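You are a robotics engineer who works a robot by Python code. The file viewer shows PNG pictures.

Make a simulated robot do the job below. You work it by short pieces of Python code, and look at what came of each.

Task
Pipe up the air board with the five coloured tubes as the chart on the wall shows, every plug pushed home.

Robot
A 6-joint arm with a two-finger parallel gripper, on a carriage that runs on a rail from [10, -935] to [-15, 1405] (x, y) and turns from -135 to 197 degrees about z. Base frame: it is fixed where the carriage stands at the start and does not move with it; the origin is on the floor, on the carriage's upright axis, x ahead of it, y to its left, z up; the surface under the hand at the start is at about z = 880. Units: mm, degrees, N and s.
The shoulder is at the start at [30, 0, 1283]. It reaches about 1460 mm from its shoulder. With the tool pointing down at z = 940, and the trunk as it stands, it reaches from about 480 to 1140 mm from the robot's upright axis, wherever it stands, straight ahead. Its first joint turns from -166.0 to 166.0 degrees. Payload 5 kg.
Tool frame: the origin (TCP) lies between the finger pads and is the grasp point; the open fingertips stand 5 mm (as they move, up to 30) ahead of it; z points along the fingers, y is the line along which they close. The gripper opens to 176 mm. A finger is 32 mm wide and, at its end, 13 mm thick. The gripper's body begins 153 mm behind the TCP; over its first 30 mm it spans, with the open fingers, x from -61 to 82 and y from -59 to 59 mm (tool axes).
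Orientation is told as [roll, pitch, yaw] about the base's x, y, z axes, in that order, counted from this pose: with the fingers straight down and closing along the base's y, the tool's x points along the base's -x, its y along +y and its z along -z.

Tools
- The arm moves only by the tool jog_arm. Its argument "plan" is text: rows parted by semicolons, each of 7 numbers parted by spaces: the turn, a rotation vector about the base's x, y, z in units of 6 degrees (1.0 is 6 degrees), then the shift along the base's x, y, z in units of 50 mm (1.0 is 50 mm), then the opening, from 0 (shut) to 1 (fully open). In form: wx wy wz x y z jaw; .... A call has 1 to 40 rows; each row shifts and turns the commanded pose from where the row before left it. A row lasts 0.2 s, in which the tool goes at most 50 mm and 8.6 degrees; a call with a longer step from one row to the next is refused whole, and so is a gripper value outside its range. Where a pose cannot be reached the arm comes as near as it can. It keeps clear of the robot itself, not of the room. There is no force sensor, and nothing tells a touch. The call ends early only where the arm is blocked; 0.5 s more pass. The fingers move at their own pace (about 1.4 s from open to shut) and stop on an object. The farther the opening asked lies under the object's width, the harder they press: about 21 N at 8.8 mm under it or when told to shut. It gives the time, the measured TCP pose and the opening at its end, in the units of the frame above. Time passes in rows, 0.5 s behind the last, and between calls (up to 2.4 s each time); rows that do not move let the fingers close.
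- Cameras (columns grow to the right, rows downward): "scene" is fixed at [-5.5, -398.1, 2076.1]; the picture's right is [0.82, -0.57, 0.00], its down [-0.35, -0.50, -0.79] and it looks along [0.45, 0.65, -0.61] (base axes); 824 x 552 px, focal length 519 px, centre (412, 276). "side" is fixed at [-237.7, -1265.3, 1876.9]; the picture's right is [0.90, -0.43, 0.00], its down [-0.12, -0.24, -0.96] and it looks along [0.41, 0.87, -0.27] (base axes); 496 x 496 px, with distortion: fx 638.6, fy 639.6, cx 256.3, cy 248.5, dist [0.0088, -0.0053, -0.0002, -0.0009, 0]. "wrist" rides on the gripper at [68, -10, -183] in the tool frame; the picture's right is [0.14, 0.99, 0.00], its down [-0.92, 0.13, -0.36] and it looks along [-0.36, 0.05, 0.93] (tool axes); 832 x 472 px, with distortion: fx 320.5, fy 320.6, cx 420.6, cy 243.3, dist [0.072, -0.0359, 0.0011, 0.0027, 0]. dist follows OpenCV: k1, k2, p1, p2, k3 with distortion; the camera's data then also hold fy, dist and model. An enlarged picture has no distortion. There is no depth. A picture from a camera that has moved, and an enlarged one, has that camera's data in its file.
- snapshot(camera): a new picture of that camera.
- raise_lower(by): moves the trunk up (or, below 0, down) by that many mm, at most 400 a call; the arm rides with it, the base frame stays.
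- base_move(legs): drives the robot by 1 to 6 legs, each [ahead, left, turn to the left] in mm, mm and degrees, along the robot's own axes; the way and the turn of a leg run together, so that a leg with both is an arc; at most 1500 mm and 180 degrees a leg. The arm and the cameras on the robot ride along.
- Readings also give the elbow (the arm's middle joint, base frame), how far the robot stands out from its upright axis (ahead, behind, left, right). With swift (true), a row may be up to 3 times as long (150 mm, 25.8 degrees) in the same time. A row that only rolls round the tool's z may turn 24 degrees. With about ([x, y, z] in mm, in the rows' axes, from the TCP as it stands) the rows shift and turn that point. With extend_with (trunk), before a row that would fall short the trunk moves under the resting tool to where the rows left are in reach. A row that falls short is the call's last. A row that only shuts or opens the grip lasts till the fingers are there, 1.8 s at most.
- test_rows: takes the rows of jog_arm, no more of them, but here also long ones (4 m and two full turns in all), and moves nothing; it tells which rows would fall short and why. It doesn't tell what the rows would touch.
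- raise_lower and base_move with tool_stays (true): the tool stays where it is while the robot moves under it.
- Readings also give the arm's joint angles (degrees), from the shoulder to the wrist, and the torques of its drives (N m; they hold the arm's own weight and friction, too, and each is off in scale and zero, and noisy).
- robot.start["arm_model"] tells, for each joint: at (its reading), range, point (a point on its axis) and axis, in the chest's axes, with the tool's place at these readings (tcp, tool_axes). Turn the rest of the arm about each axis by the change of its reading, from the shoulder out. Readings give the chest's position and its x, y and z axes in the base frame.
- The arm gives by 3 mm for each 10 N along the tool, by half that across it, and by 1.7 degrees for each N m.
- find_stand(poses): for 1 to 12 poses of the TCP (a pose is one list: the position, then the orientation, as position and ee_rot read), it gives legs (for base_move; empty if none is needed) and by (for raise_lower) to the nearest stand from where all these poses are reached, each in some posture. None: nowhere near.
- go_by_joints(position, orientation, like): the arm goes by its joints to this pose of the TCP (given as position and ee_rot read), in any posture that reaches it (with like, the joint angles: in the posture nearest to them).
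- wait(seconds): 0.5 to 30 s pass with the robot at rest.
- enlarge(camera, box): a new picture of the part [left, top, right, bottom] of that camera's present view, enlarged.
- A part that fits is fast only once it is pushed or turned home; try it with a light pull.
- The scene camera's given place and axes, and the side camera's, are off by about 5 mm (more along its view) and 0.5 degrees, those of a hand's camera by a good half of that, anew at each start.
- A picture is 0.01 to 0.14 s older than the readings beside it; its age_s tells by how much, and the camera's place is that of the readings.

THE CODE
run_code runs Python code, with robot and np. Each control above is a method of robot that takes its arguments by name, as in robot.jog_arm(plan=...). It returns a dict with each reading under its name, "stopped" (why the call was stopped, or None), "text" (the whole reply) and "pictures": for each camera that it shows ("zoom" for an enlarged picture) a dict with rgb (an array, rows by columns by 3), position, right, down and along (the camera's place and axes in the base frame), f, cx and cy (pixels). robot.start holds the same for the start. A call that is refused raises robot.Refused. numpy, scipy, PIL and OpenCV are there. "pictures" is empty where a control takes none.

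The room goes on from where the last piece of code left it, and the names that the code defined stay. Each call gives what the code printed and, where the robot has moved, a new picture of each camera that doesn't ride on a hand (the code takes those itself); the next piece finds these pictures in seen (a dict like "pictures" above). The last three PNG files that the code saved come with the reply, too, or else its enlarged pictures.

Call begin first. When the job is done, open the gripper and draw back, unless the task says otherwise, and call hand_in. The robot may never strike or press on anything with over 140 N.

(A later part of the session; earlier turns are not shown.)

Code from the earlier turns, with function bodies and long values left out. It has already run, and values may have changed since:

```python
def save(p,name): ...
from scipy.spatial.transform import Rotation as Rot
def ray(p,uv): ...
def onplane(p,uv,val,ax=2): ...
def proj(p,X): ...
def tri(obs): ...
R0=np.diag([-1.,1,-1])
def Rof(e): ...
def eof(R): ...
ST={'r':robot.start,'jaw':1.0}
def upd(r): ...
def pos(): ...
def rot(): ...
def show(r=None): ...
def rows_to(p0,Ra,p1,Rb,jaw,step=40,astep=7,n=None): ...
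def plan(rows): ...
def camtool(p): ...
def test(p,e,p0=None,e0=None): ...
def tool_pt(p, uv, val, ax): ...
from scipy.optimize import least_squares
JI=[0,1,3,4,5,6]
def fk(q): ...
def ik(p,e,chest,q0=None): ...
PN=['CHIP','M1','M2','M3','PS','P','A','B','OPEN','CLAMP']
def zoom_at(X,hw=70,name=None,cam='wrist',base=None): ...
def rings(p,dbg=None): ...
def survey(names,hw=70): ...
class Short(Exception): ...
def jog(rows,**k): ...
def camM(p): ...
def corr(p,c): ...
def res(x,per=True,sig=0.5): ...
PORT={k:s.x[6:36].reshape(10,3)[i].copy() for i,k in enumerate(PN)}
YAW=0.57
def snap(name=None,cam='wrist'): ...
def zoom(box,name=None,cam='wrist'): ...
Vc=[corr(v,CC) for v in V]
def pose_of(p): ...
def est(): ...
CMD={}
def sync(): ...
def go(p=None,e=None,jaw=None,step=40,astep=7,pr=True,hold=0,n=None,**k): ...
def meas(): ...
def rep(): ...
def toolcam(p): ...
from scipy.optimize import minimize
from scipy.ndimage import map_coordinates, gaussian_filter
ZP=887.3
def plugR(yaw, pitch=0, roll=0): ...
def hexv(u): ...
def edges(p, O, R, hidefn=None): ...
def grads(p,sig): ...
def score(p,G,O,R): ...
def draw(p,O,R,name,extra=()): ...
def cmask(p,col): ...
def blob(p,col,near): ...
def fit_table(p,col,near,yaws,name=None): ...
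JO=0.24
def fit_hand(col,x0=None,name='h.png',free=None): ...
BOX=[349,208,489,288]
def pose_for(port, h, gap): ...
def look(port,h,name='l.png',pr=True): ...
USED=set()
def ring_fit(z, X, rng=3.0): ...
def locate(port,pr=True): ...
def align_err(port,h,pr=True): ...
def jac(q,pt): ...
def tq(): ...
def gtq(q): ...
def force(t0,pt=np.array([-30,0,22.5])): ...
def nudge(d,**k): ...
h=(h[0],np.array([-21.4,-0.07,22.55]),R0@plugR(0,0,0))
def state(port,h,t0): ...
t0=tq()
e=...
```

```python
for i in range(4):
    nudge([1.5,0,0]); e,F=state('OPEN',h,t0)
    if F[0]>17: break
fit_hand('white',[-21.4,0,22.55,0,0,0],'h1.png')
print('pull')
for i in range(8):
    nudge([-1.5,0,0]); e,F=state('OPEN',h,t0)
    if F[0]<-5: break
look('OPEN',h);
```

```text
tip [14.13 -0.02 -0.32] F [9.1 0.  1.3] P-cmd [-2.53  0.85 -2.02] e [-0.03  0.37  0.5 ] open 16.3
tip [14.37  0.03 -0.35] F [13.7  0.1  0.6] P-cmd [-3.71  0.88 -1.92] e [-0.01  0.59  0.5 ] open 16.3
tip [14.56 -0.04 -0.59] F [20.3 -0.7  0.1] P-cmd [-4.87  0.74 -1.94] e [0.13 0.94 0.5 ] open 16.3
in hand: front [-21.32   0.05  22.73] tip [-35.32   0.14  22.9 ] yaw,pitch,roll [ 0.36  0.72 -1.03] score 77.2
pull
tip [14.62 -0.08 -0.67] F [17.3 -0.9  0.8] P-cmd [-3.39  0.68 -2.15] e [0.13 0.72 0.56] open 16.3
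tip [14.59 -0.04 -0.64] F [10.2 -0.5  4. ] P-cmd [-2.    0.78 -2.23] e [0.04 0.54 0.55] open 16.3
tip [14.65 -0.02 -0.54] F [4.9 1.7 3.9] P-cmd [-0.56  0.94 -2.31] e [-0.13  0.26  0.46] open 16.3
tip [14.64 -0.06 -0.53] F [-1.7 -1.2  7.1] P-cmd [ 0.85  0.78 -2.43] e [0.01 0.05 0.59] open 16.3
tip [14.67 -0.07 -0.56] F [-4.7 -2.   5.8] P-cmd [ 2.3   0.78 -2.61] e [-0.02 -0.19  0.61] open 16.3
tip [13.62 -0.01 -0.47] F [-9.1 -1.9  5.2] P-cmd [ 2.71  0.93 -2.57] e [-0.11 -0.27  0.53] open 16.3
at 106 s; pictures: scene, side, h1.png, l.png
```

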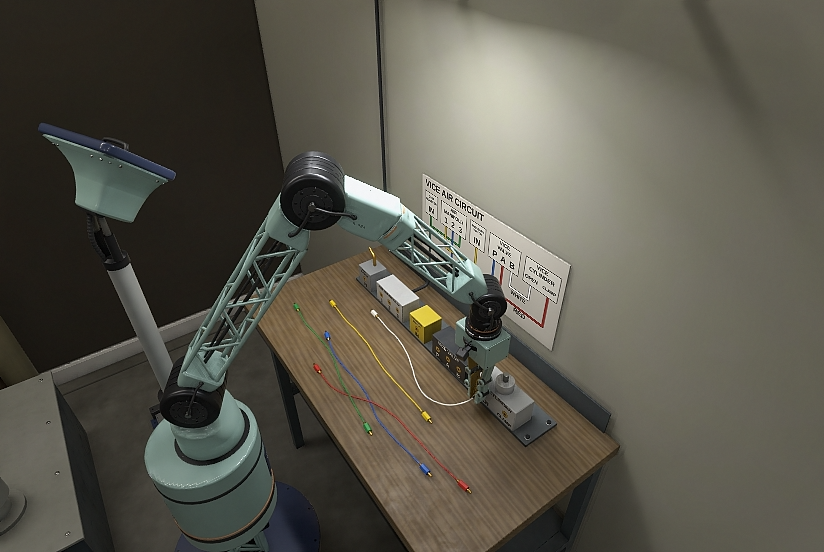

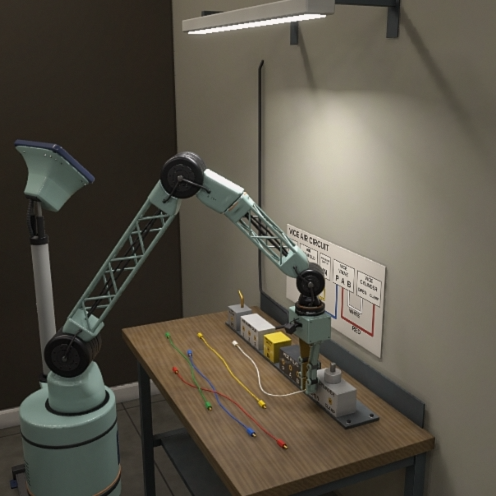

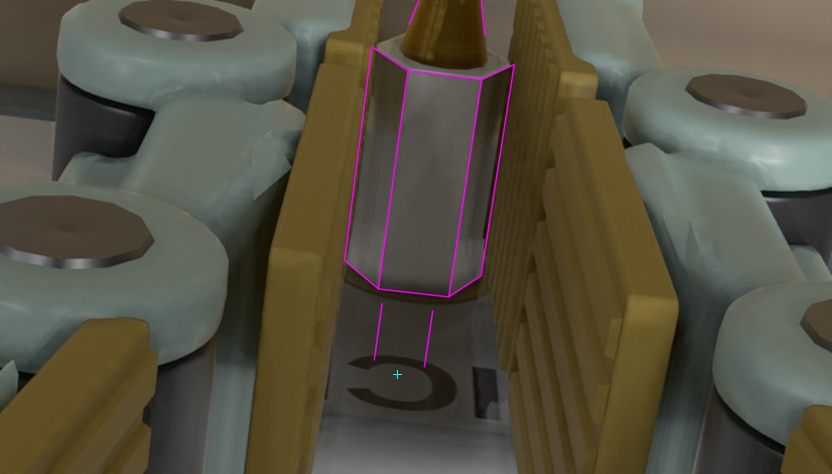

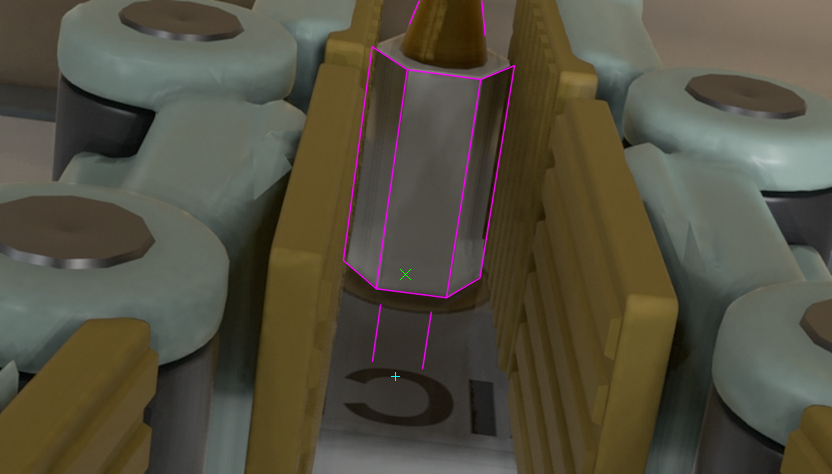

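```python
nudge([6,0,0]); e,F=state('OPEN',h,t0)
for i in range(4):
    nudge([1.5,0,0]); e,F=state('OPEN',h,t0)
    if F[0]>18: break
nudge([-3.5,0,0]); e,F=state('OPEN',h,t0)
go(jaw=0.19,hold=2); USED.add('OPEN')
zoom(BOX,'r0.png')
nudge([-4,0,0]); nudge([0,0,50],step=10)
zs=zoom_at(PORT['OPEN'],41,'zs.png','side')
snap('w.png');
```

```text
tip [13.79 -0.02 -0.5 ] F [ 8.7 -1.9  3.5] P-cmd [-2.79  0.79 -2.09] e [0.03 0.55 0.57] open 16.3
tip [14.58 -0.08 -0.58] F [12.6 -1.3  2.9] P-cmd [-3.48  0.62 -2.12] e [0.18 0.63 0.63] open 16.3
tip [14.61 -0.09 -0.62] F [14.7 -4.6  3.3] P-cmd [-4.93  0.54 -2.14] e [0.26 0.67 0.68] open 16.3
tip [14.63 -0.1  -0.68] F [20.  -2.9  3.1] P-cmd [-6.27  0.61 -1.98] e [0.19 1.03 0.56] open 16.3
tip [14.64 -0.03 -0.54] F [ 9.2 -1.8  4.5] P-cmd [-2.94  0.72 -2.12] e [0.1  0.57 0.61] open 16.3
t 109.9 at [664.6  275.31 954.11] [ 0.16 -0.12  0.61] err [-0.17 -0.32 -0.96] [ 0.16 -0.12  0.04] open 33.7 tq [-1.39, -57.48, -0.36, -16.22, 0.03, -0.38, -0.14]
at 112 s; pictures: scene, side, r0.png, zs.png, w.png
```

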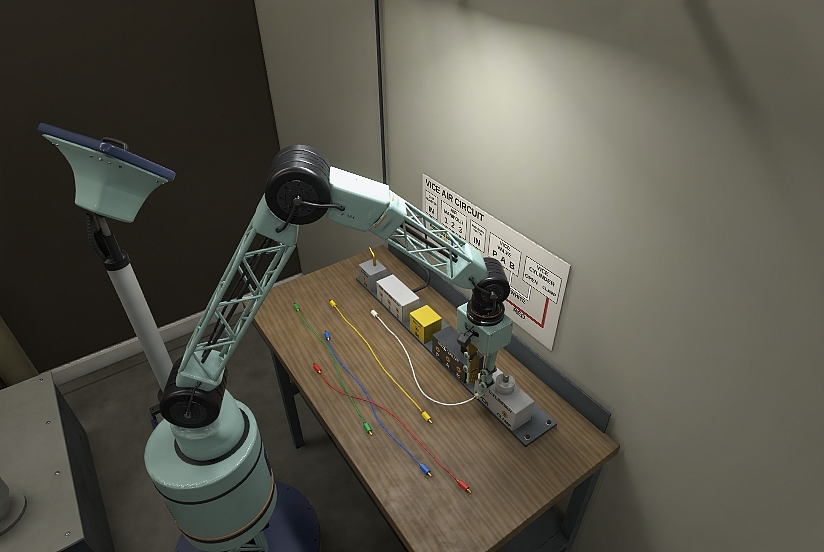

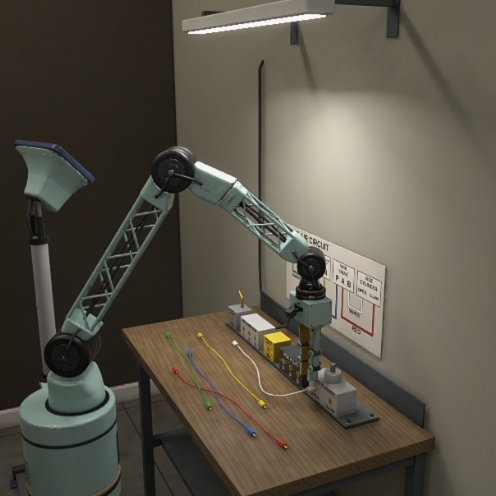

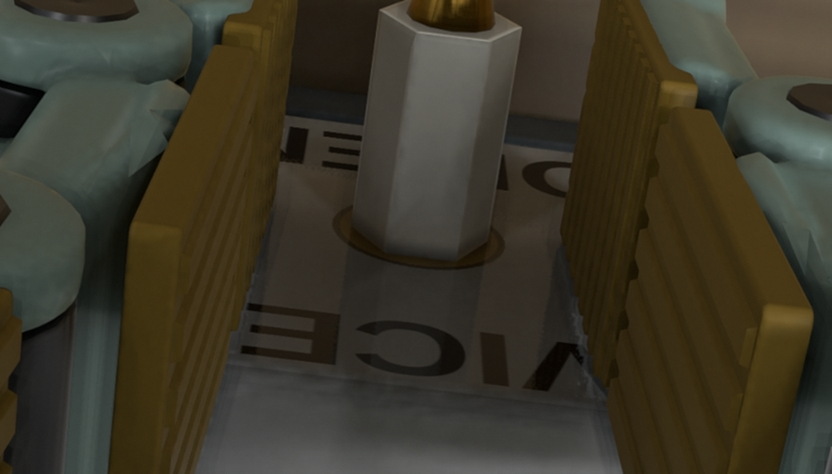

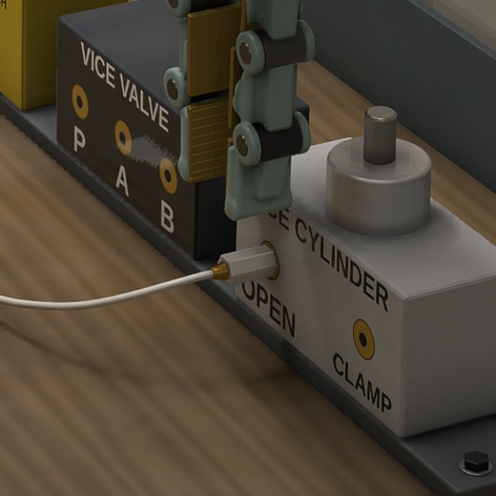

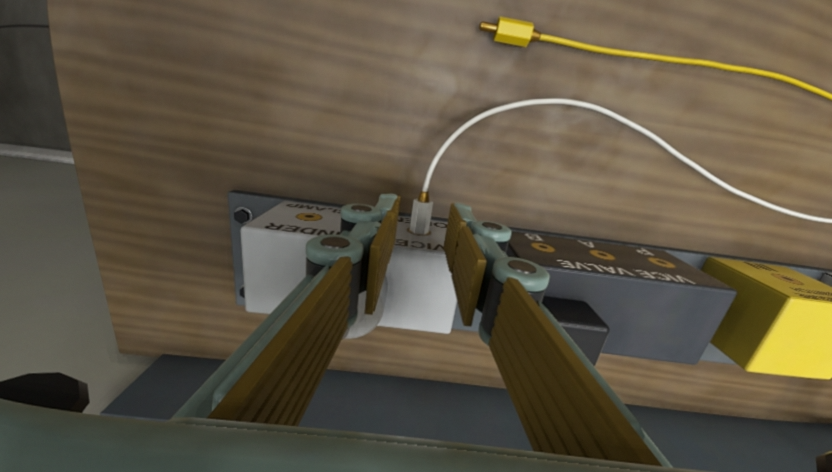

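```python
go([520,560,1060],[0,0,0],jaw=JO,step=25,hold=1)
w=snap('w.png')
zoom_at([420,500,885],130,'z1.png'); zoom_at([430,700,885],110,'z2.png')
print(onplane(seen['scene'],(243,301),880),onplane(seen['scene'],(385,243),880),onplane(Vc[-2],(620,425),880),onplane(Vc[-2],(490,442),880),onplane(Vc[-2],(620,200),880))
```

```text
t 115.6 at [ 520.33  561.18 1059.06] [ 0.13 -0.03  0.16] err [ 0.33  1.18 -0.94] [ 0.13 -0.03  0.16] open 42.0 tq [-0.74, -31.37, -0.88, -16.47, -0.08, -0.22, -0.09]
[ 302.97 1100.99  880.  ] [ 915.71 1124.54  880.  ] [ 287.86 1114.72  880.  ] [ 479.86 1113.93  880.  ] [286.17 767.4  880.  ]
at 116 s; pictures: scene, side, w.png, z1.png, z2.png
```

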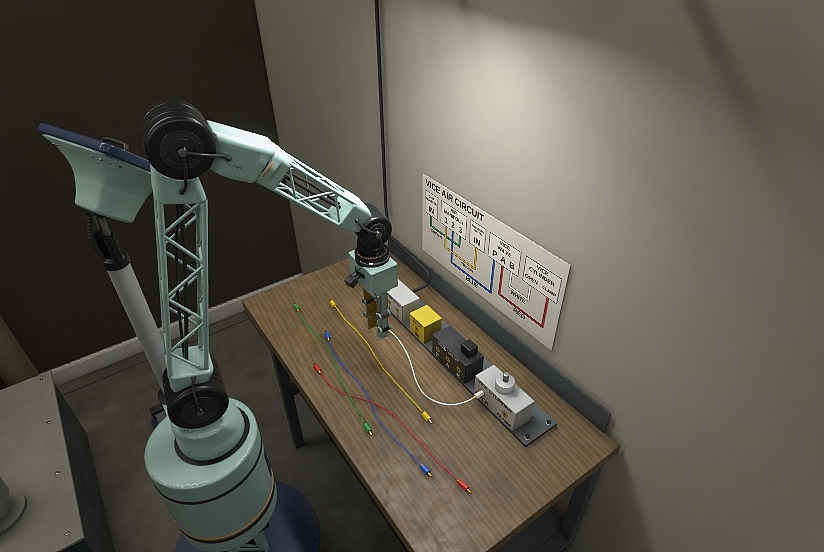

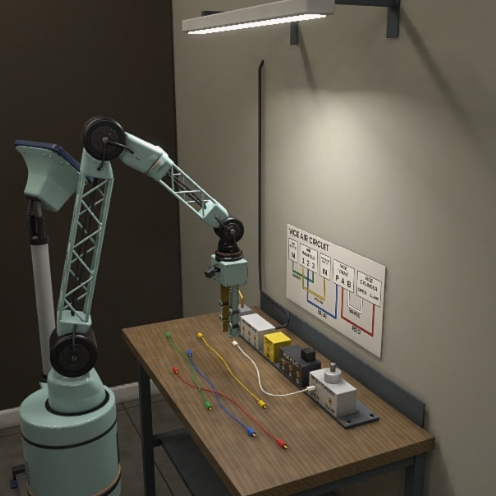

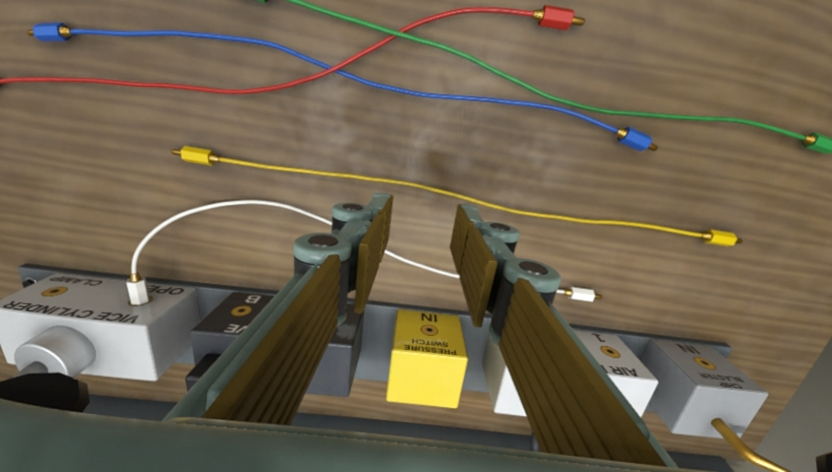

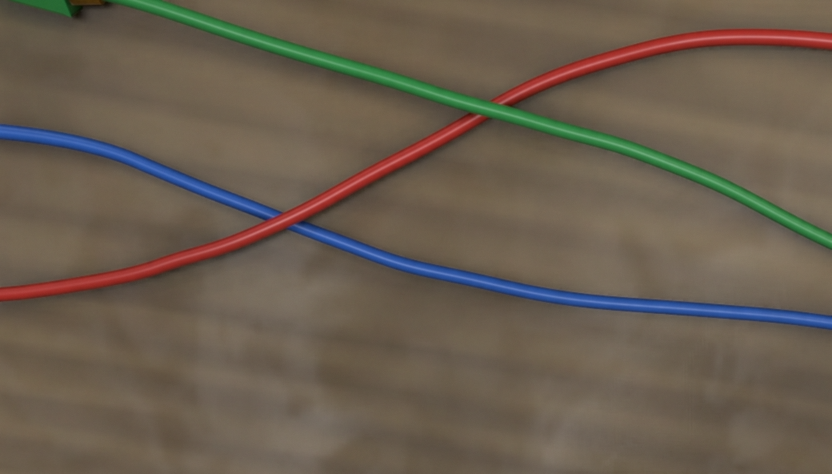

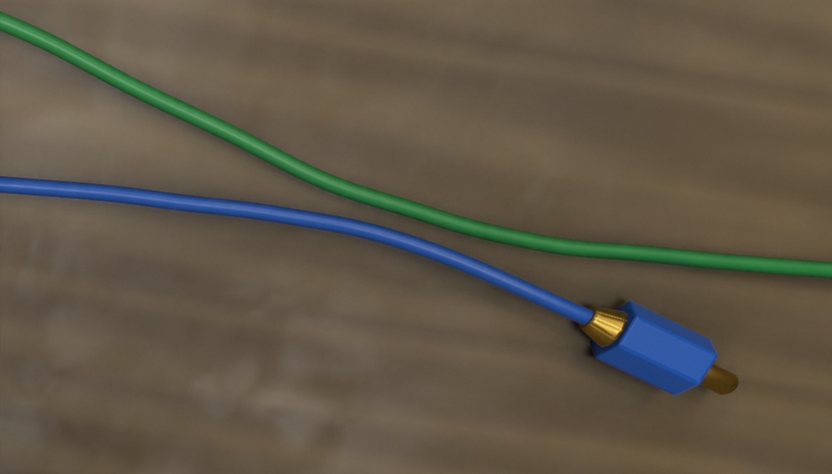

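```python
def base_to(y):
    y0=ST['r']['robot x, y, heading'][1]; hd=ST['r']['robot x, y, heading'][2]
    r=upd(robot.base_move(legs=[[0,float(y-y0),0]]))
    if r['stopped']: print('BASE STOPPED',r['stopped'])
    print('base',r['robot x, y, heading'])
    resync()
def resync():
    CMD['p'],CMD['R']=meas(); es=[];rs=[]
    p0=CMD['p'].copy()
    for d in [(0,0,4),(0,0,0),(0,0,4),(0,0,0)]:
        go(p0+d,step=2,hold=1,pr=False); P,R=meas(); es.append(P-CMD['p']); rs.append(R)
    CMD['p']=CMD['p']+np.mean(es,0); CMD['R']=Rot.from_matrix(rs).mean().as_matrix()
def find_plug(col,near,yaw0,name='f.png',span=35):
    near=np.array([near[0],near[1],ZP]); z=zoom_at(near,70)
    O,yw,rl=fit_table(z,col,near,np.arange(yaw0-span,yaw0+span+1,2.5),name); print(col,'front',O,'yaw %.1f roll %.1f'%(yw,rl)); return O,yw
GU=22.0; ZG=909.8
def hover(col,near,yaw0,z=950,jaw=None):
    jaw=JO if jaw is None else jaw
    d=plugR(yaw0)@[1,0,0]; p=np.array([near[0],near[1],z])-9*d
    if np.linalg.norm((p-CMD['p'])[:2])>30 or CMD['p'][2]>z+30:
        zt=max(CMD['p'][2],1020)
        if CMD['p'][2]<zt-1: go([CMD['p'][0],CMD['p'][1],zt],step=15,pr=False)
        go([p[0],p[1],zt],[0,0,yaw0],jaw=jaw,step=25,pr=False)
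    go(p,[0,0,yaw0],jaw=jaw,step=10,hold=2)
    O,yw=find_plug(col,near,yaw0)
    P,R=est()
    return O-P+CMD['p']*[1,1,0]+[0,0,P[2]],yw   # in command coordinates
def descend(col,O,yw):
    d=plugR(yw)@[1,0,0]; p=O-GU*d
    go([p[0],p[1],925],[0,0,yw],step=6,astep=4,hold=1,pr=False)
    dz=meas()[0][2]-925
    go([p[0],p[1],ZG+1-np.clip(dz,-2,2)*0.7],step=3,hold=2)
    return centre(col)
def centre(col,n=2):
    for i in range(n+1):
        h=fit_hand(col,[-GU,0,22.8,0,0,0],name='h0.png'); x=h[0]
        zt=0.5*x[2]+0.5*(meas()[0][2]-ZP)
        d=np.array([x[0]+GU,x[1],np.clip(zt-22.6,-1.5,1.5)])
        if i==n or (abs(d[0])<1.2 and abs(d[1])<1.0 and abs(d[2])<0.7 and abs(x[3])<2): break
        go(CMD['p']+CMD['R']@d,Rot.from_euler('z',np.clip(x[3],-5,5),degrees=True).as_matrix()@CMD['R'],step=1,hold=2,pr=False)
    return h
def close(col,h,lift=45):
    go(jaw=0.0,hold=2,pr=False)
    go(CMD['p']+[0,0,lift],step=8,hold=1)
    x=h[0].copy(); x[1]=0; x[3]=0
    return fit_hand(col,x,name='h1.png')
print(onplane(seen['scene'],(270,300),0))
base_to(930)
O,yw=hover('yellow',(538.3,900.9),85)
```

```text
[ 670.64 2117.88    0.  ]
base [-10.1, 923.7, -0.5]
t 127.1 at [536.53 891.75 949.4 ] [-0.01  0.21 84.76] err [-0.99 -0.18 -0.6 ] [-0.21  0.01 -0.24] open 42.0 tq [-1.45, -39.61, -0.69, -12.56, 0.02, -0.39, -0.07]
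yellow front [538.34 912.77 887.3 ] yaw 88.9 roll 4.0
at 127 s; pictures: scene, side, f.png
```

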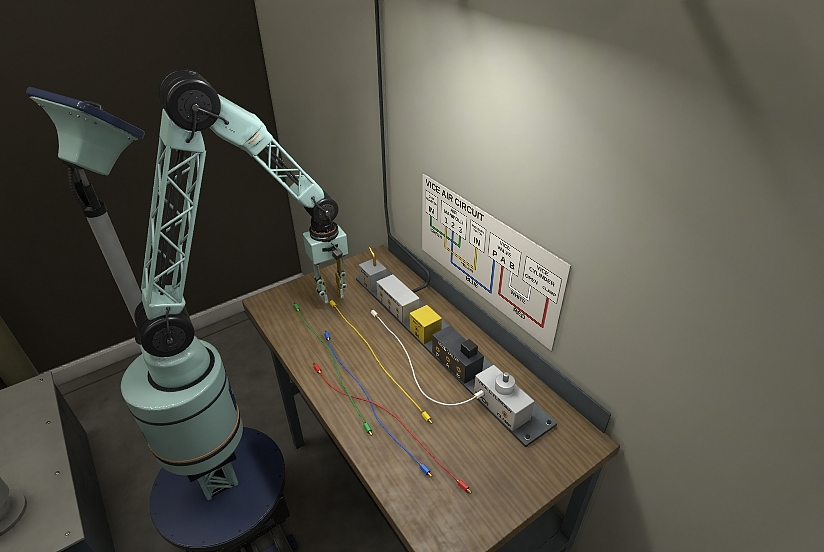

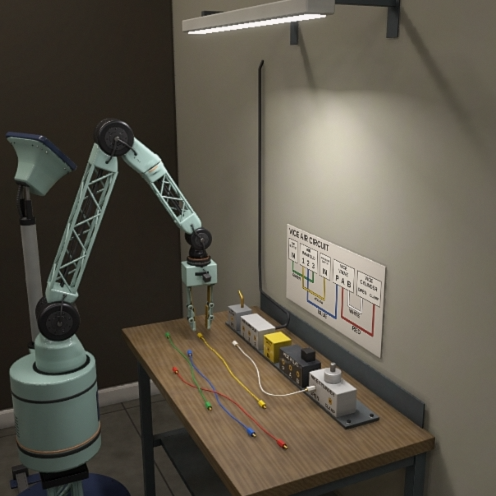

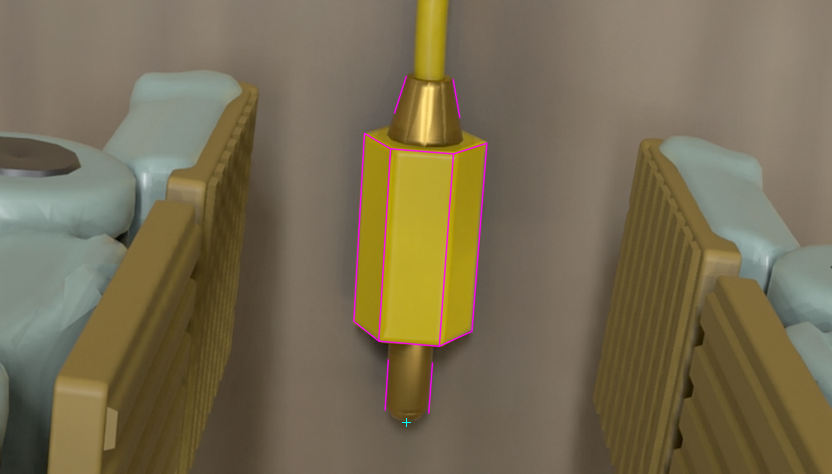

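```python
h=descend('yellow',O,yw)
pg=CMD['p'].copy()
h=close('yellow',h,lift=8)
go(CMD['p']+[8,175,0],[0,0,90],step=12,hold=1)
go([CMD['p'][0],CMD['p'][1],pg[2]+0.3],step=3,hold=1)
YB=meas()[0]+[0,9,0]
go(jaw=JO,hold=2); go(CMD['p']+[0,0,110],step=15)
snap('w.png');
```

```text
t 130.0 at [538.82 891.69 911.21] [ 0.31  0.15 88.58] err [ 0.39 -0.39  0.34] [-0.15  0.31 -0.36] open 42.0 tq [-1.06, -41.27, -0.59, -11.01, 0.01, -0.39, -0.19]
in hand: front [-21.2    1.09  22.65] tip [-35.2    1.11  22.54] yaw,pitch,roll [ 0.06 -0.45  1.61] score 86.3
in hand: front [-22.45  -0.2   23.16] tip [-36.41  -0.22  24.26] yaw,pitch,roll [-0.1   4.49  1.95] score 86.5
t 133.0 at [536.94 891.45 917.89] [ 0.23  0.05 88.7 ] err [-0.38  0.15 -0.3 ] [-0.05  0.23 -0.3 ] open 15.9 tq [-0.7, -40.16, -0.46, -11.35, 0.03, -0.31, -0.18]
in hand: front [-22.36   0.24  23.26] tip [-36.3    0.11  24.54] yaw,pitch,roll [-0.54  5.24  4.06] score 70.2
t 136.5 at [ 544.83 1065.91  919.17] [-0.11 -0.04 90.22] err [-0.49 -0.4   0.98] [ 0.04 -0.11  0.22] open 9.3 tq [-2.28, -42.44, -0.88, -11.58, -0.61, -0.37, 0.23]
t 137.3 at [ 544.95 1065.88  918.79] [ 0.   -0.07 90.05] err [-0.37 -0.43  8.3 ] [0.07 0.   0.05] open 9.3 tq [-0.44, -32.05, -0.59, -7.48, 0.13, -0.93, -0.16]
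t 138.5 at [ 545.27 1066.39  911.18] [-0.02 -0.17 90.08] err [-0.05  0.08  0.69] [ 0.17 -0.02  0.08] open 42.5 tq [-1.11, -43.59, -0.3, -11.72, -0.1, -0.38, -0.08]
t 140.6 at [ 546.38 1066.26 1021.47] [-0.08 -0.15 90.14] err [ 1.06 -0.05  0.98] [ 0.15 -0.08  0.14] open 42.5 tq [-1.94, -37.63, -0.87, -15.65, 0.06, -0.27, -0.16]
at 141 s; pictures: scene, side, h0.png, h1.png, w.png
```

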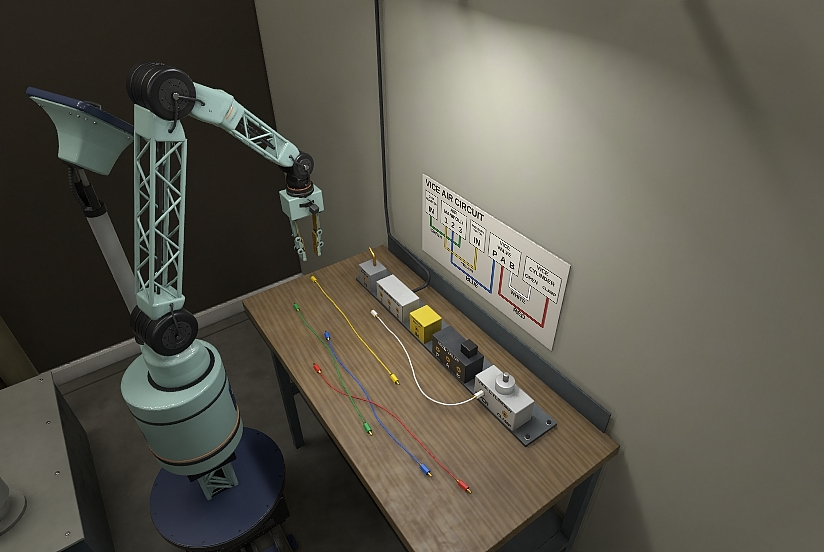

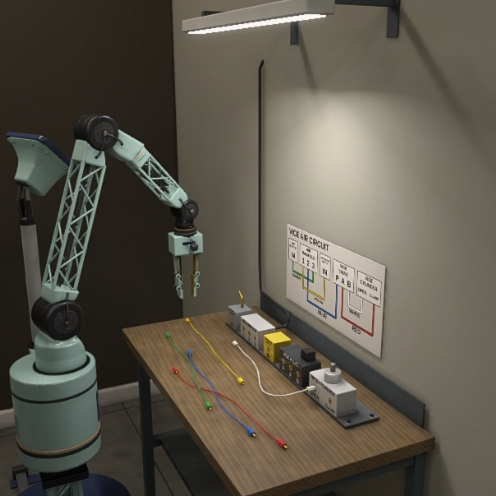

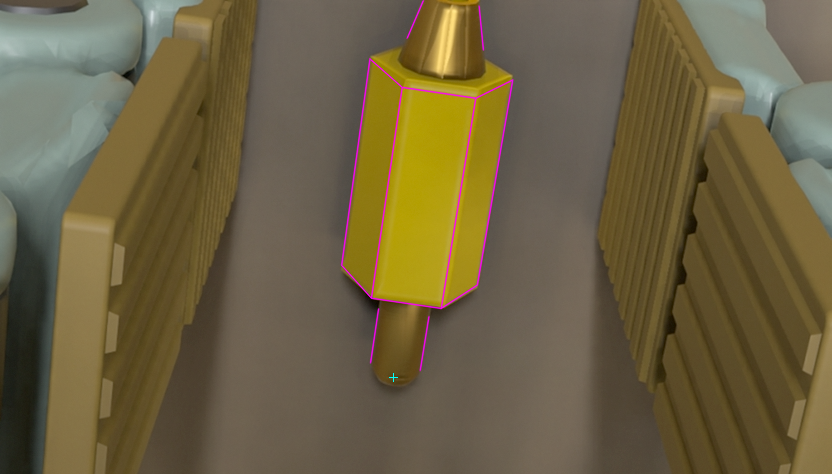

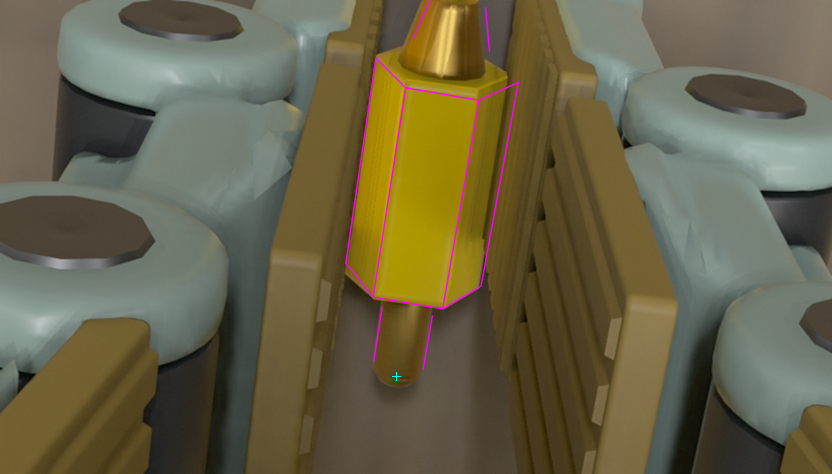

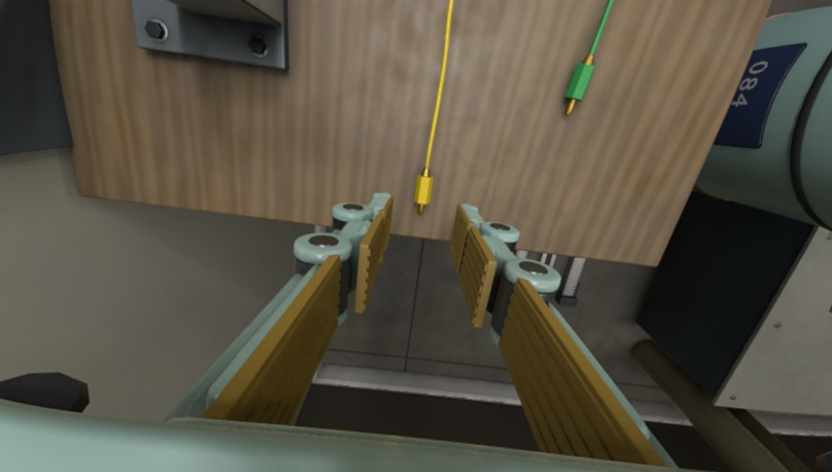

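```python
O_,yw_=find_plug('yellow',YB,90,'f0.png'); YB=O_-13*plugR(yw_)[:,0]; YBy=yw_
ZG=908.7; ZT=21.6
def centre(col,n=3):
    for i in range(n+1):
        h=fit_hand(col,[-GU,0,ZT+0.3,0,0,0],name='h0.png'); x=h[0]
        zt=0.4*x[2]+0.6*(meas()[0][2]-ZP)
        d=np.array([x[0]+GU,x[1],np.clip(zt-ZT,-1.5,1.5)])
        if i==n or (abs(d[0])<1.2 and abs(d[1])<0.8 and -0.8<d[2]<0.4 and abs(x[3])<2): break
        go(CMD['p']+CMD['R']@d,Rot.from_euler('z',np.clip(x[3],-5,5),degrees=True).as_matrix()@CMD['R'],step=1,hold=2,pr=False)
    rep()
    return h
def fit_hand(col,x0=None,name='h.png',free=None):
    z=zoom(BOX); p=toolcam(z)
    def mk(x): return np.array(x[:3]), R0@plugR(x[3],x[4],x[5])
    x=np.array(x0 if x0 is not None else [-22,0,ZT,0,0,0],float)
    xp=x.copy()
    def f(x,G): return -score(p,G,*mk(x))+0.3*((x[2]-xp[2])**2)+0.3*(x[4])**2
    G=grads(p,3); best=[]
    for rl in (-15,0,15,30):
        xx=x.copy(); xx[5]=rl; xx[4]=0
        best.append(minimize(f,xx,args=(G,),method='Nelder-Mead',options=dict(initial_simplex=np.vstack([xx,xx+np.diag([.8,.8,1,2,2,6])]),xatol=.05,fatol=3e-3,maxfev=500)))
    x=min(best,key=lambda s:s.fun).x
    G=grads(p,1.3)
    for i in range(2):
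        s=minimize(f,x,args=(G,),method='Nelder-Mead',options=dict(initial_simplex=np.vstack([x,x+np.diag([.3,.3,1,1,1,3])]),xatol=.02,fatol=1e-3,maxfev=900)); x=s.x
    O,R=mk(x)
    if name: draw(p,O,R,name)
    print('in hand: front',O,'tip',O+R@[14,0,0],'yaw,pitch,roll',x[3:],'score %.1f'%-s.fun)
    return x,O,R
go([560,900,1030],[0,0,80],step=25,pr=False)
base_to(640)
O,yw=hover('white',(630.4,775.2),85)
```

```text
yellow front [ 545.98 1078.    887.3 ] yaw 90.4 roll 0.9
base [-4.5, 635.5, -1.0]
t 152.3 at [629.49 764.61 948.13] [-0.07 -0.03 84.87] err [-0.13 -1.62 -1.87] [ 0.02 -0.08 -0.13] open 41.5 tq [-0.99, -48.14, -0.77, -15.54, -0.1, -0.88, -0.04]
white front [631.37 786.07 887.3 ] yaw 89.2 roll -0.2
at 152 s; pictures: scene, side, f0.png, f.png
```

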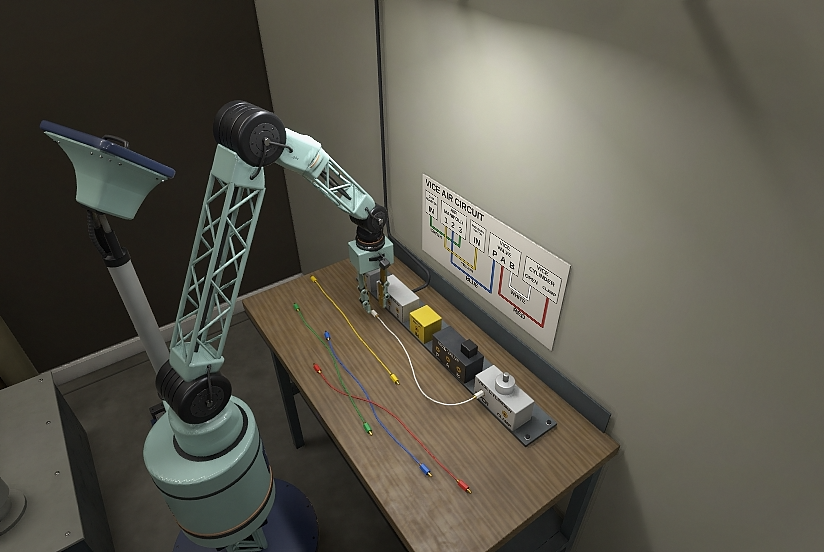

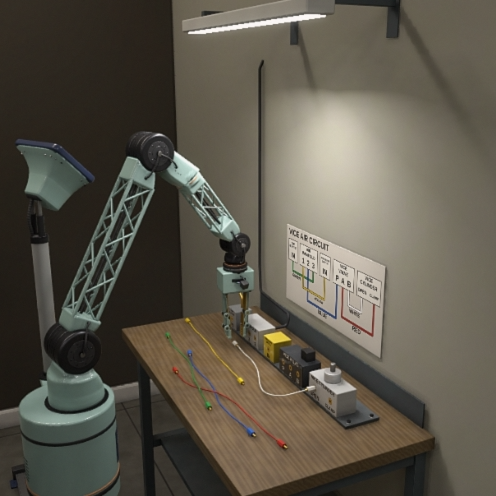

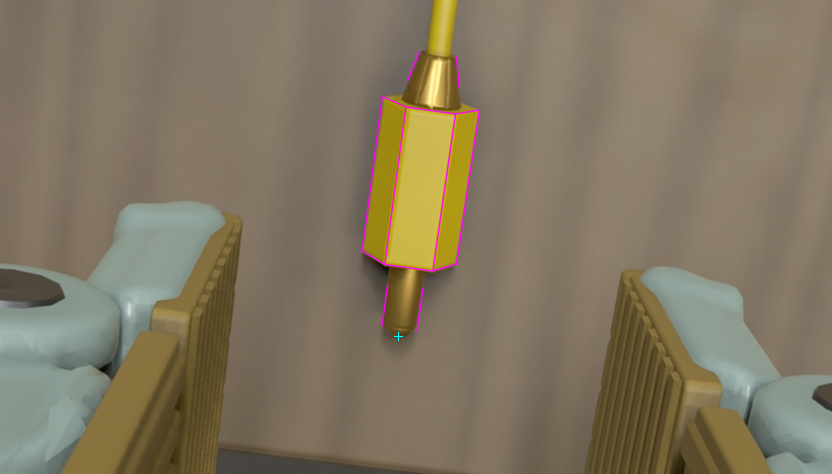

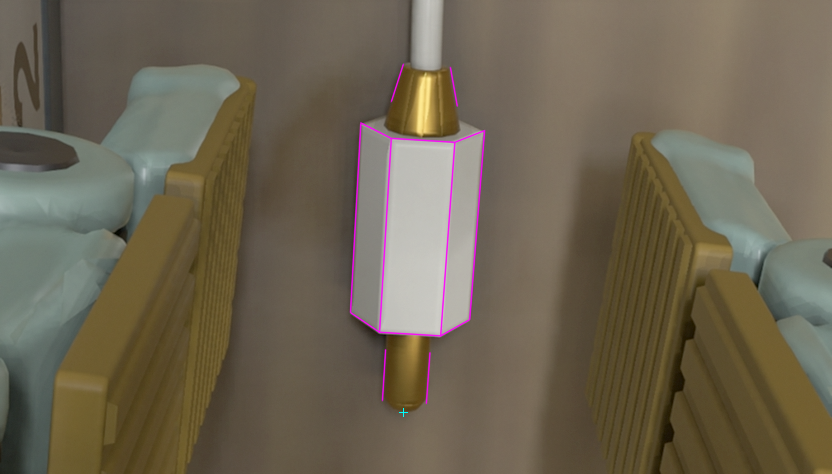

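```python
go(jaw=27/176,hold=3)
O,yw=find_plug('white',(631,773),89); P,R=est(); O=O-P+CMD['p']*[1,1,0]+[0,0,P[2]]
h=descend('white',O,yw)
zs=zoom_at(pos(),41,'zs.png','side')
```

```text
t 153.5 at [629.62 764.19 950.13] [-0.05 -0.02 84.86] err [ 0.   -2.05  0.13] [ 0.02 -0.05 -0.14] open 27.0 tq [-1.2, -47.59, -1.0, -14.33, 0.05, -0.37, -0.1]
white front [630.61 785.79 887.3 ] yaw 89.6 roll 0.3
t 156.5 at [628.36 766.13 910.89] [ 0.08  0.11 89.37] err [-1.92 -0.02  1.02] [-0.11  0.08 -0.22] open 27.0 tq [-1.54, -49.31, -0.52, -13.26, -0.16, -0.2, -0.05]
in hand: front [-20.39  -1.25  22.27] tip [-34.39  -1.19  22.31] yaw,pitch,roll [0.22 0.17 1.09] score 95.1
in hand: front [-21.08   0.39  22.25] tip [-35.07   0.22  22.05] yaw,pitch,roll [-0.68 -0.81 -0.25] score 97.7
t 157.6 at [631.   765.77 908.67] [ 0.1   0.12 89.9 ] err [-0.51  1.24  0.26] [-0.12  0.1   0.1 ] open 27.0 tq [-0.95, -49.57, -0.98, -13.53, -0.01, -0.23, -0.15]
at 158 s; pictures: scene, side, f.png, h0.png, zs.png
```

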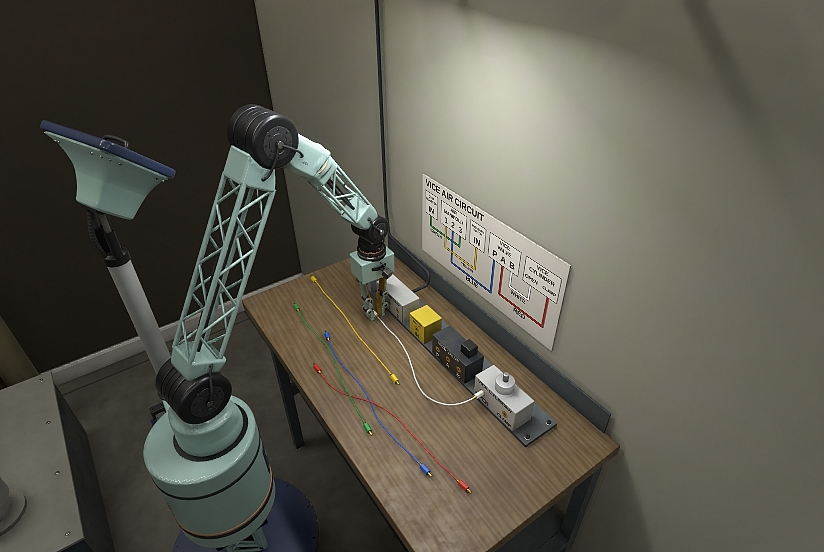

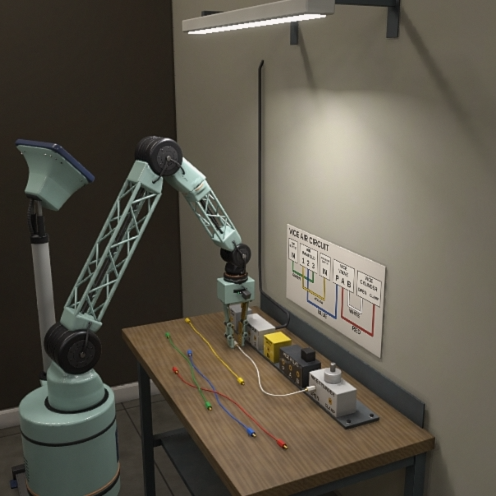

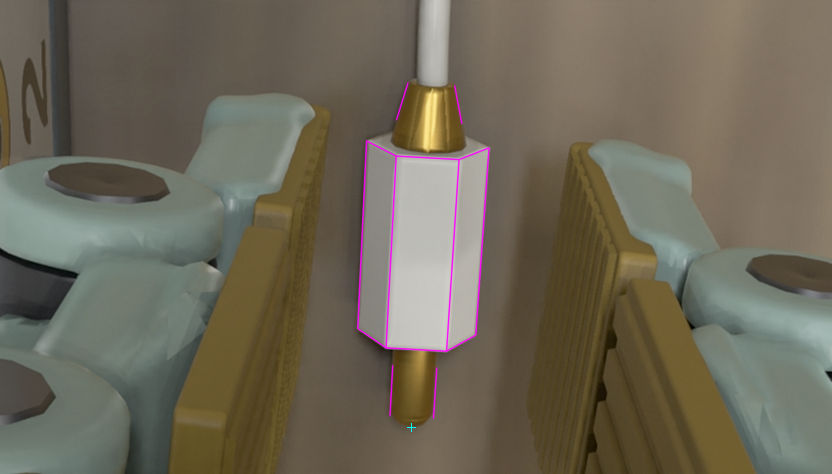

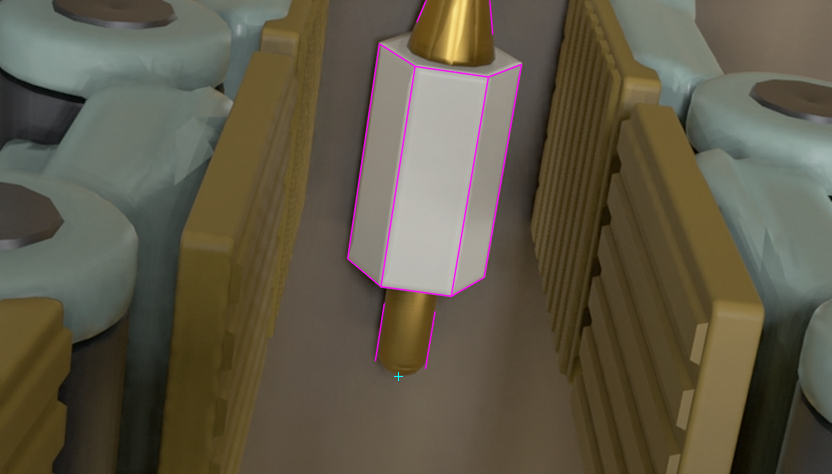

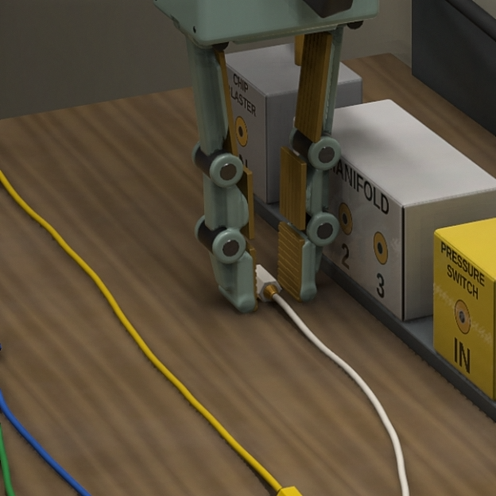

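```python
def touch_down(n=4):
    t0=tq(); o0=ST['r']['opening']
    for i in range(n):
        nudge([0,0,-0.7]); F=force(t0,np.array([0,0,28.])); z=meas()[0][2]
        print('z %.1f'%z,'F',np.round(F,1),ST['r']['opening'])
        if F[2]<-2.5 or ST['r']['opening']>o0+0.25: break
touch_down()
h=fit_hand('white',h[0],'h0.png')
h=close('white',h,lift=14)
for i in range(3): upd(robot.wait(seconds=1.5)); print(ST['r']['opening'])
h=fit_hand('white',h[0],'h2.png')
```

```text
z 908.2 F [-0.2  0.2 -3.9] 27.0
in hand: front [-21.21   0.13  21.51] tip [-35.2   -0.02  21.39] yaw,pitch,roll [-0.62 -0.46  1.25] score 98.7
t 160.5 at [630.36 765.21 921.63] [ 0.05  0.04 89.91] err [-1.15  0.68 -0.08] [-0.04  0.05  0.1 ] open 15.8 tq [-1.34, -48.45, -0.79, -13.86, 0.03, -0.2, -0.21]
in hand: front [-21.43   0.17  21.78] tip [-35.43   0.17  21.87] yaw,pitch,roll [ -0.03   0.38 -14.96] score 73.0
15.8
15.8
15.8
in hand: front [-21.51   0.07  21.38] tip [-35.51   0.01  21.21] yaw,pitch,roll [-0.21 -0.68 44.49] score 74.4
at 165 s; pictures: scene, side, h0.png, h1.png, h2.png
```

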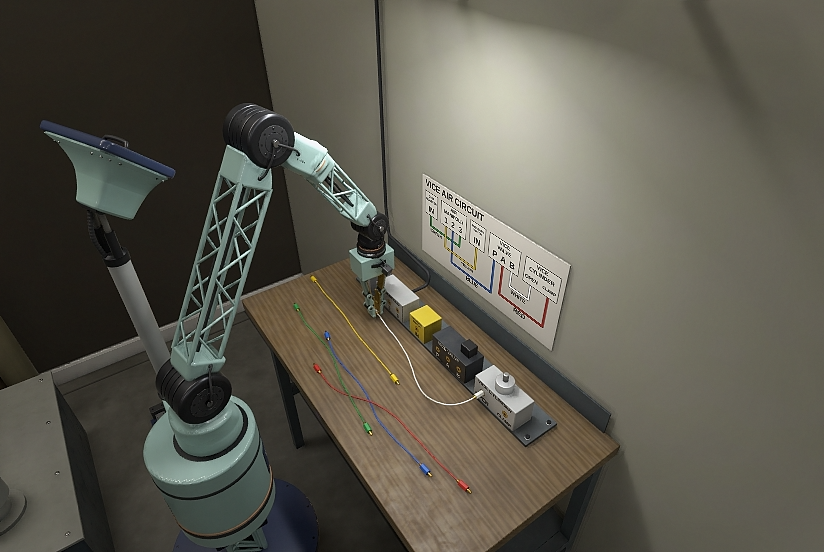

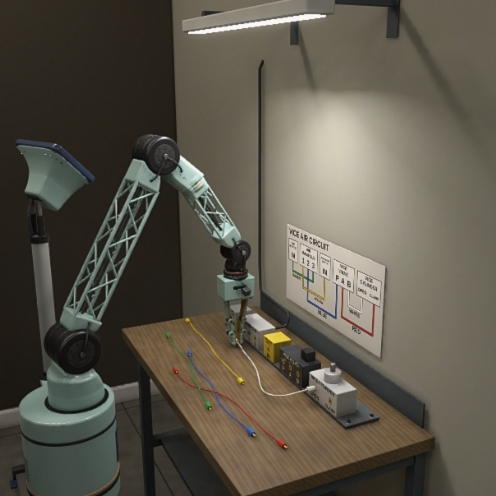

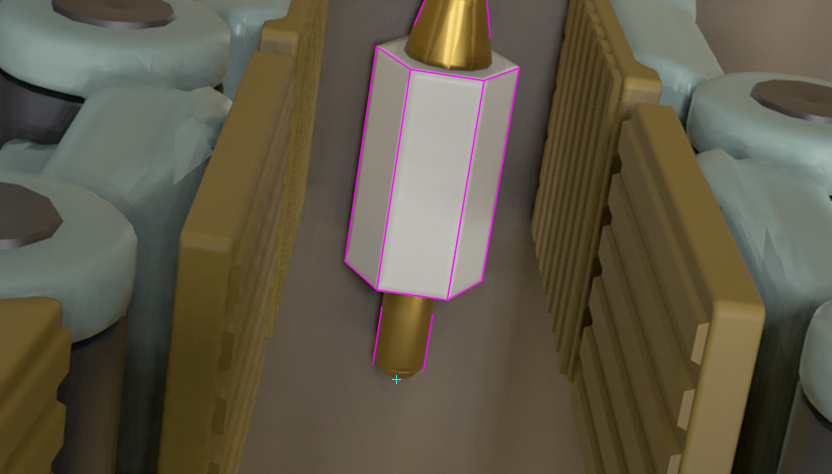

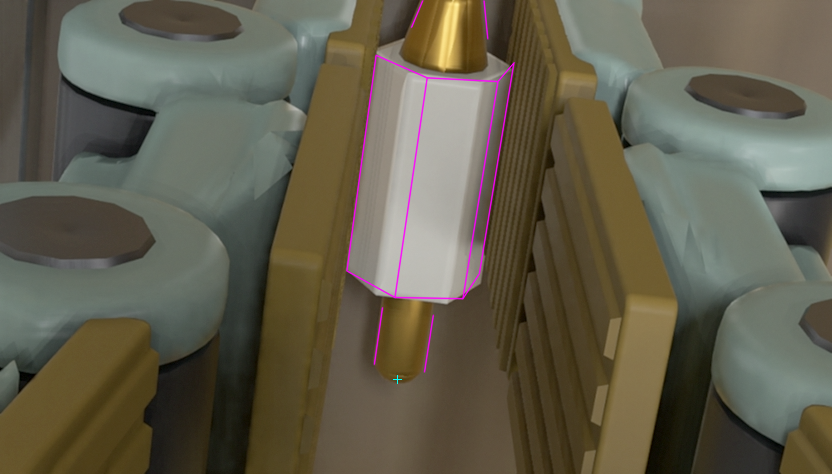

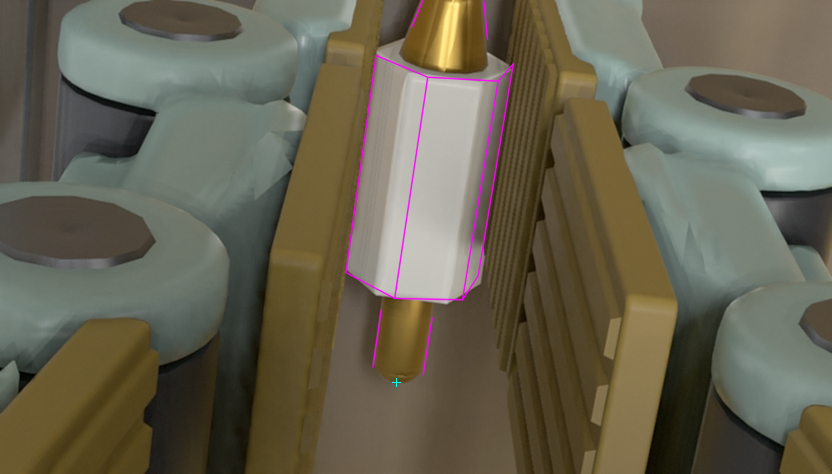

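```python
def carry(wps,step=10,astep=4):
    for p,yw in wps:
        go(p,[0,0,yw],step=step,astep=astep,pr=False); o=ST['r']['opening']; print(p,yw,'open',o)
        if o<13: raise Short('grip changed')
carry([([622,762,955],90),([600,720,975],55),([590,600,1000],15),([598,480,990],0)])
p,R=pose_for('B',h,28); go(p,R,step=10,hold=2)
h2=fit_hand('white',h[0],'h1.png'); snap('w.png');
```

```text
[622, 762, 955] 90 open 15.8
[600, 720, 975] 55 open 16.1
[590, 600, 1000] 15 open 16.1
[598, 480, 990] 0 open 16.1
t 177.3 at [617.06 381.83 949.81] [-0.34 -0.23  0.35] err [-0.68  0.95 -1.99] [-0.34 -0.23 -0.22] open 16.1 tq [-1.37, -50.05, -0.45, -14.95, 0.01, -0.22, -0.2]
in hand: front [-21.38   0.21  21.06] tip [-35.38   0.33  21.12] yaw,pitch,roll [0.5  0.24 1.27] score 76.9
at 177 s; pictures: scene, side, h1.png, w.png
```

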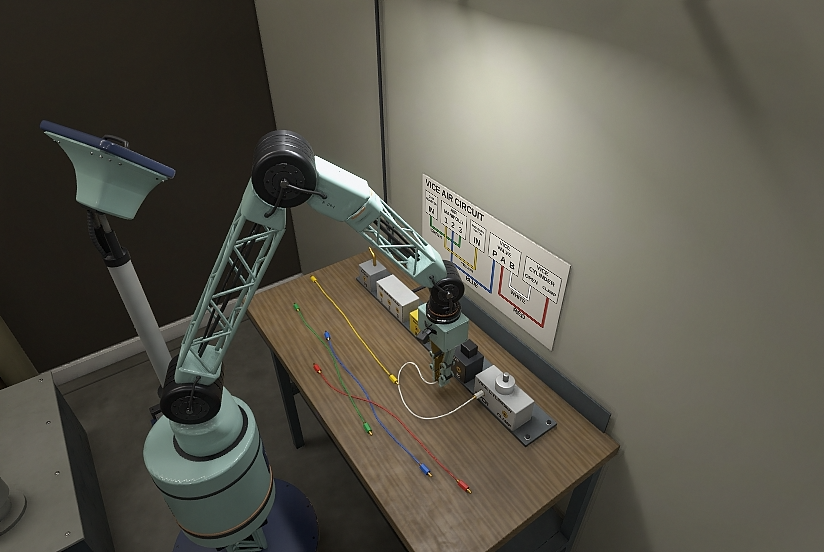

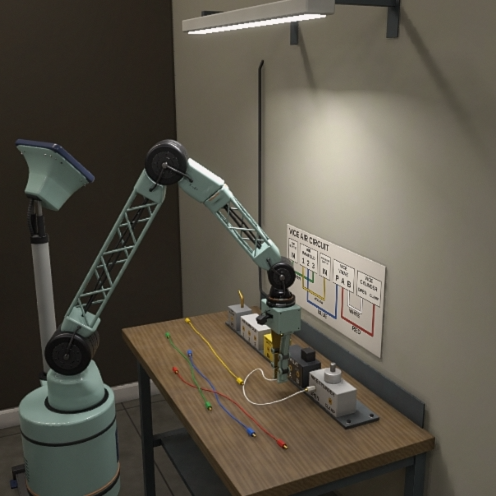

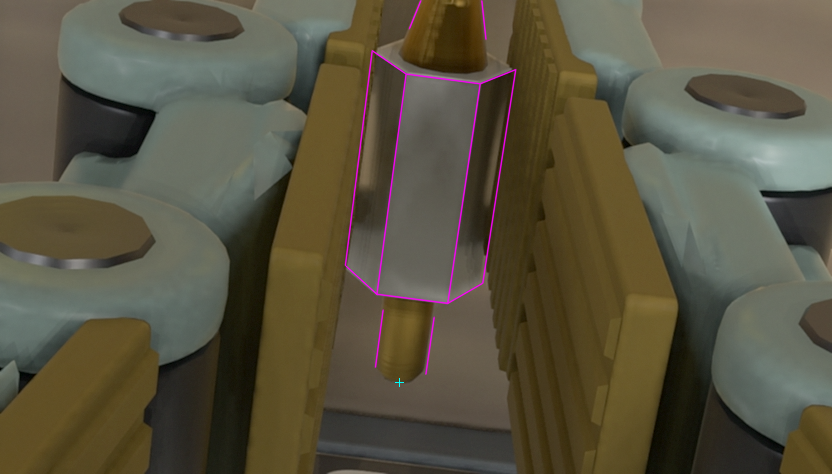

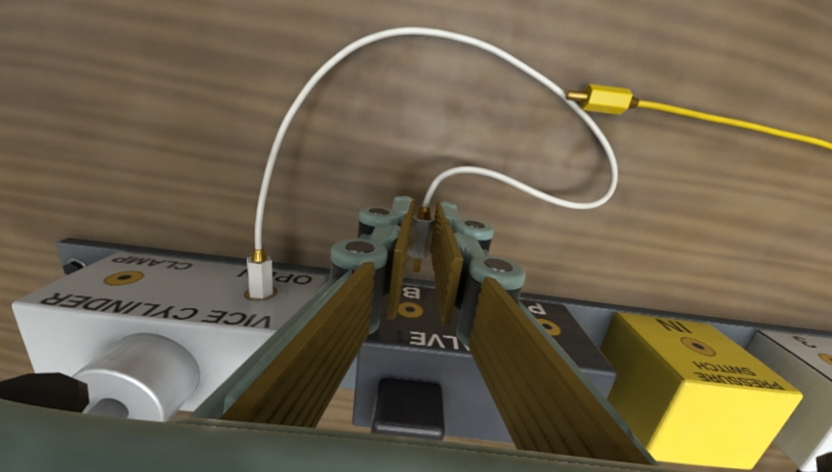

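```python
carry([([585,370,975],0),([545,325,985],0),([580,360,965],0)])
p,R=pose_for('B',h,28); go(p,R,step=8,hold=2)
h2=fit_hand('white',h[0],'h1.png'); snap('w.png');
```

```text
[585, 370, 975] 0 open 16.1
[545, 325, 985] 0 open 16.1
[580, 360, 965] 0 open 16.1
t 183.8 at [617.84 380.7  949.63] [ 0.06 -0.15  0.39] err [ 0.09 -0.19 -2.16] [ 0.06 -0.15 -0.18] open 16.1 tq [-0.97, -49.63, -0.99, -14.71, -0.13, -0.27, -0.03]
in hand: front [-21.51   0.14  21.21] tip [-35.51   0.21  21.23] yaw,pitch,roll [0.29 0.07 0.8 ] score 77.8
at 184 s; pictures: scene, side, h1.png, w.png
```

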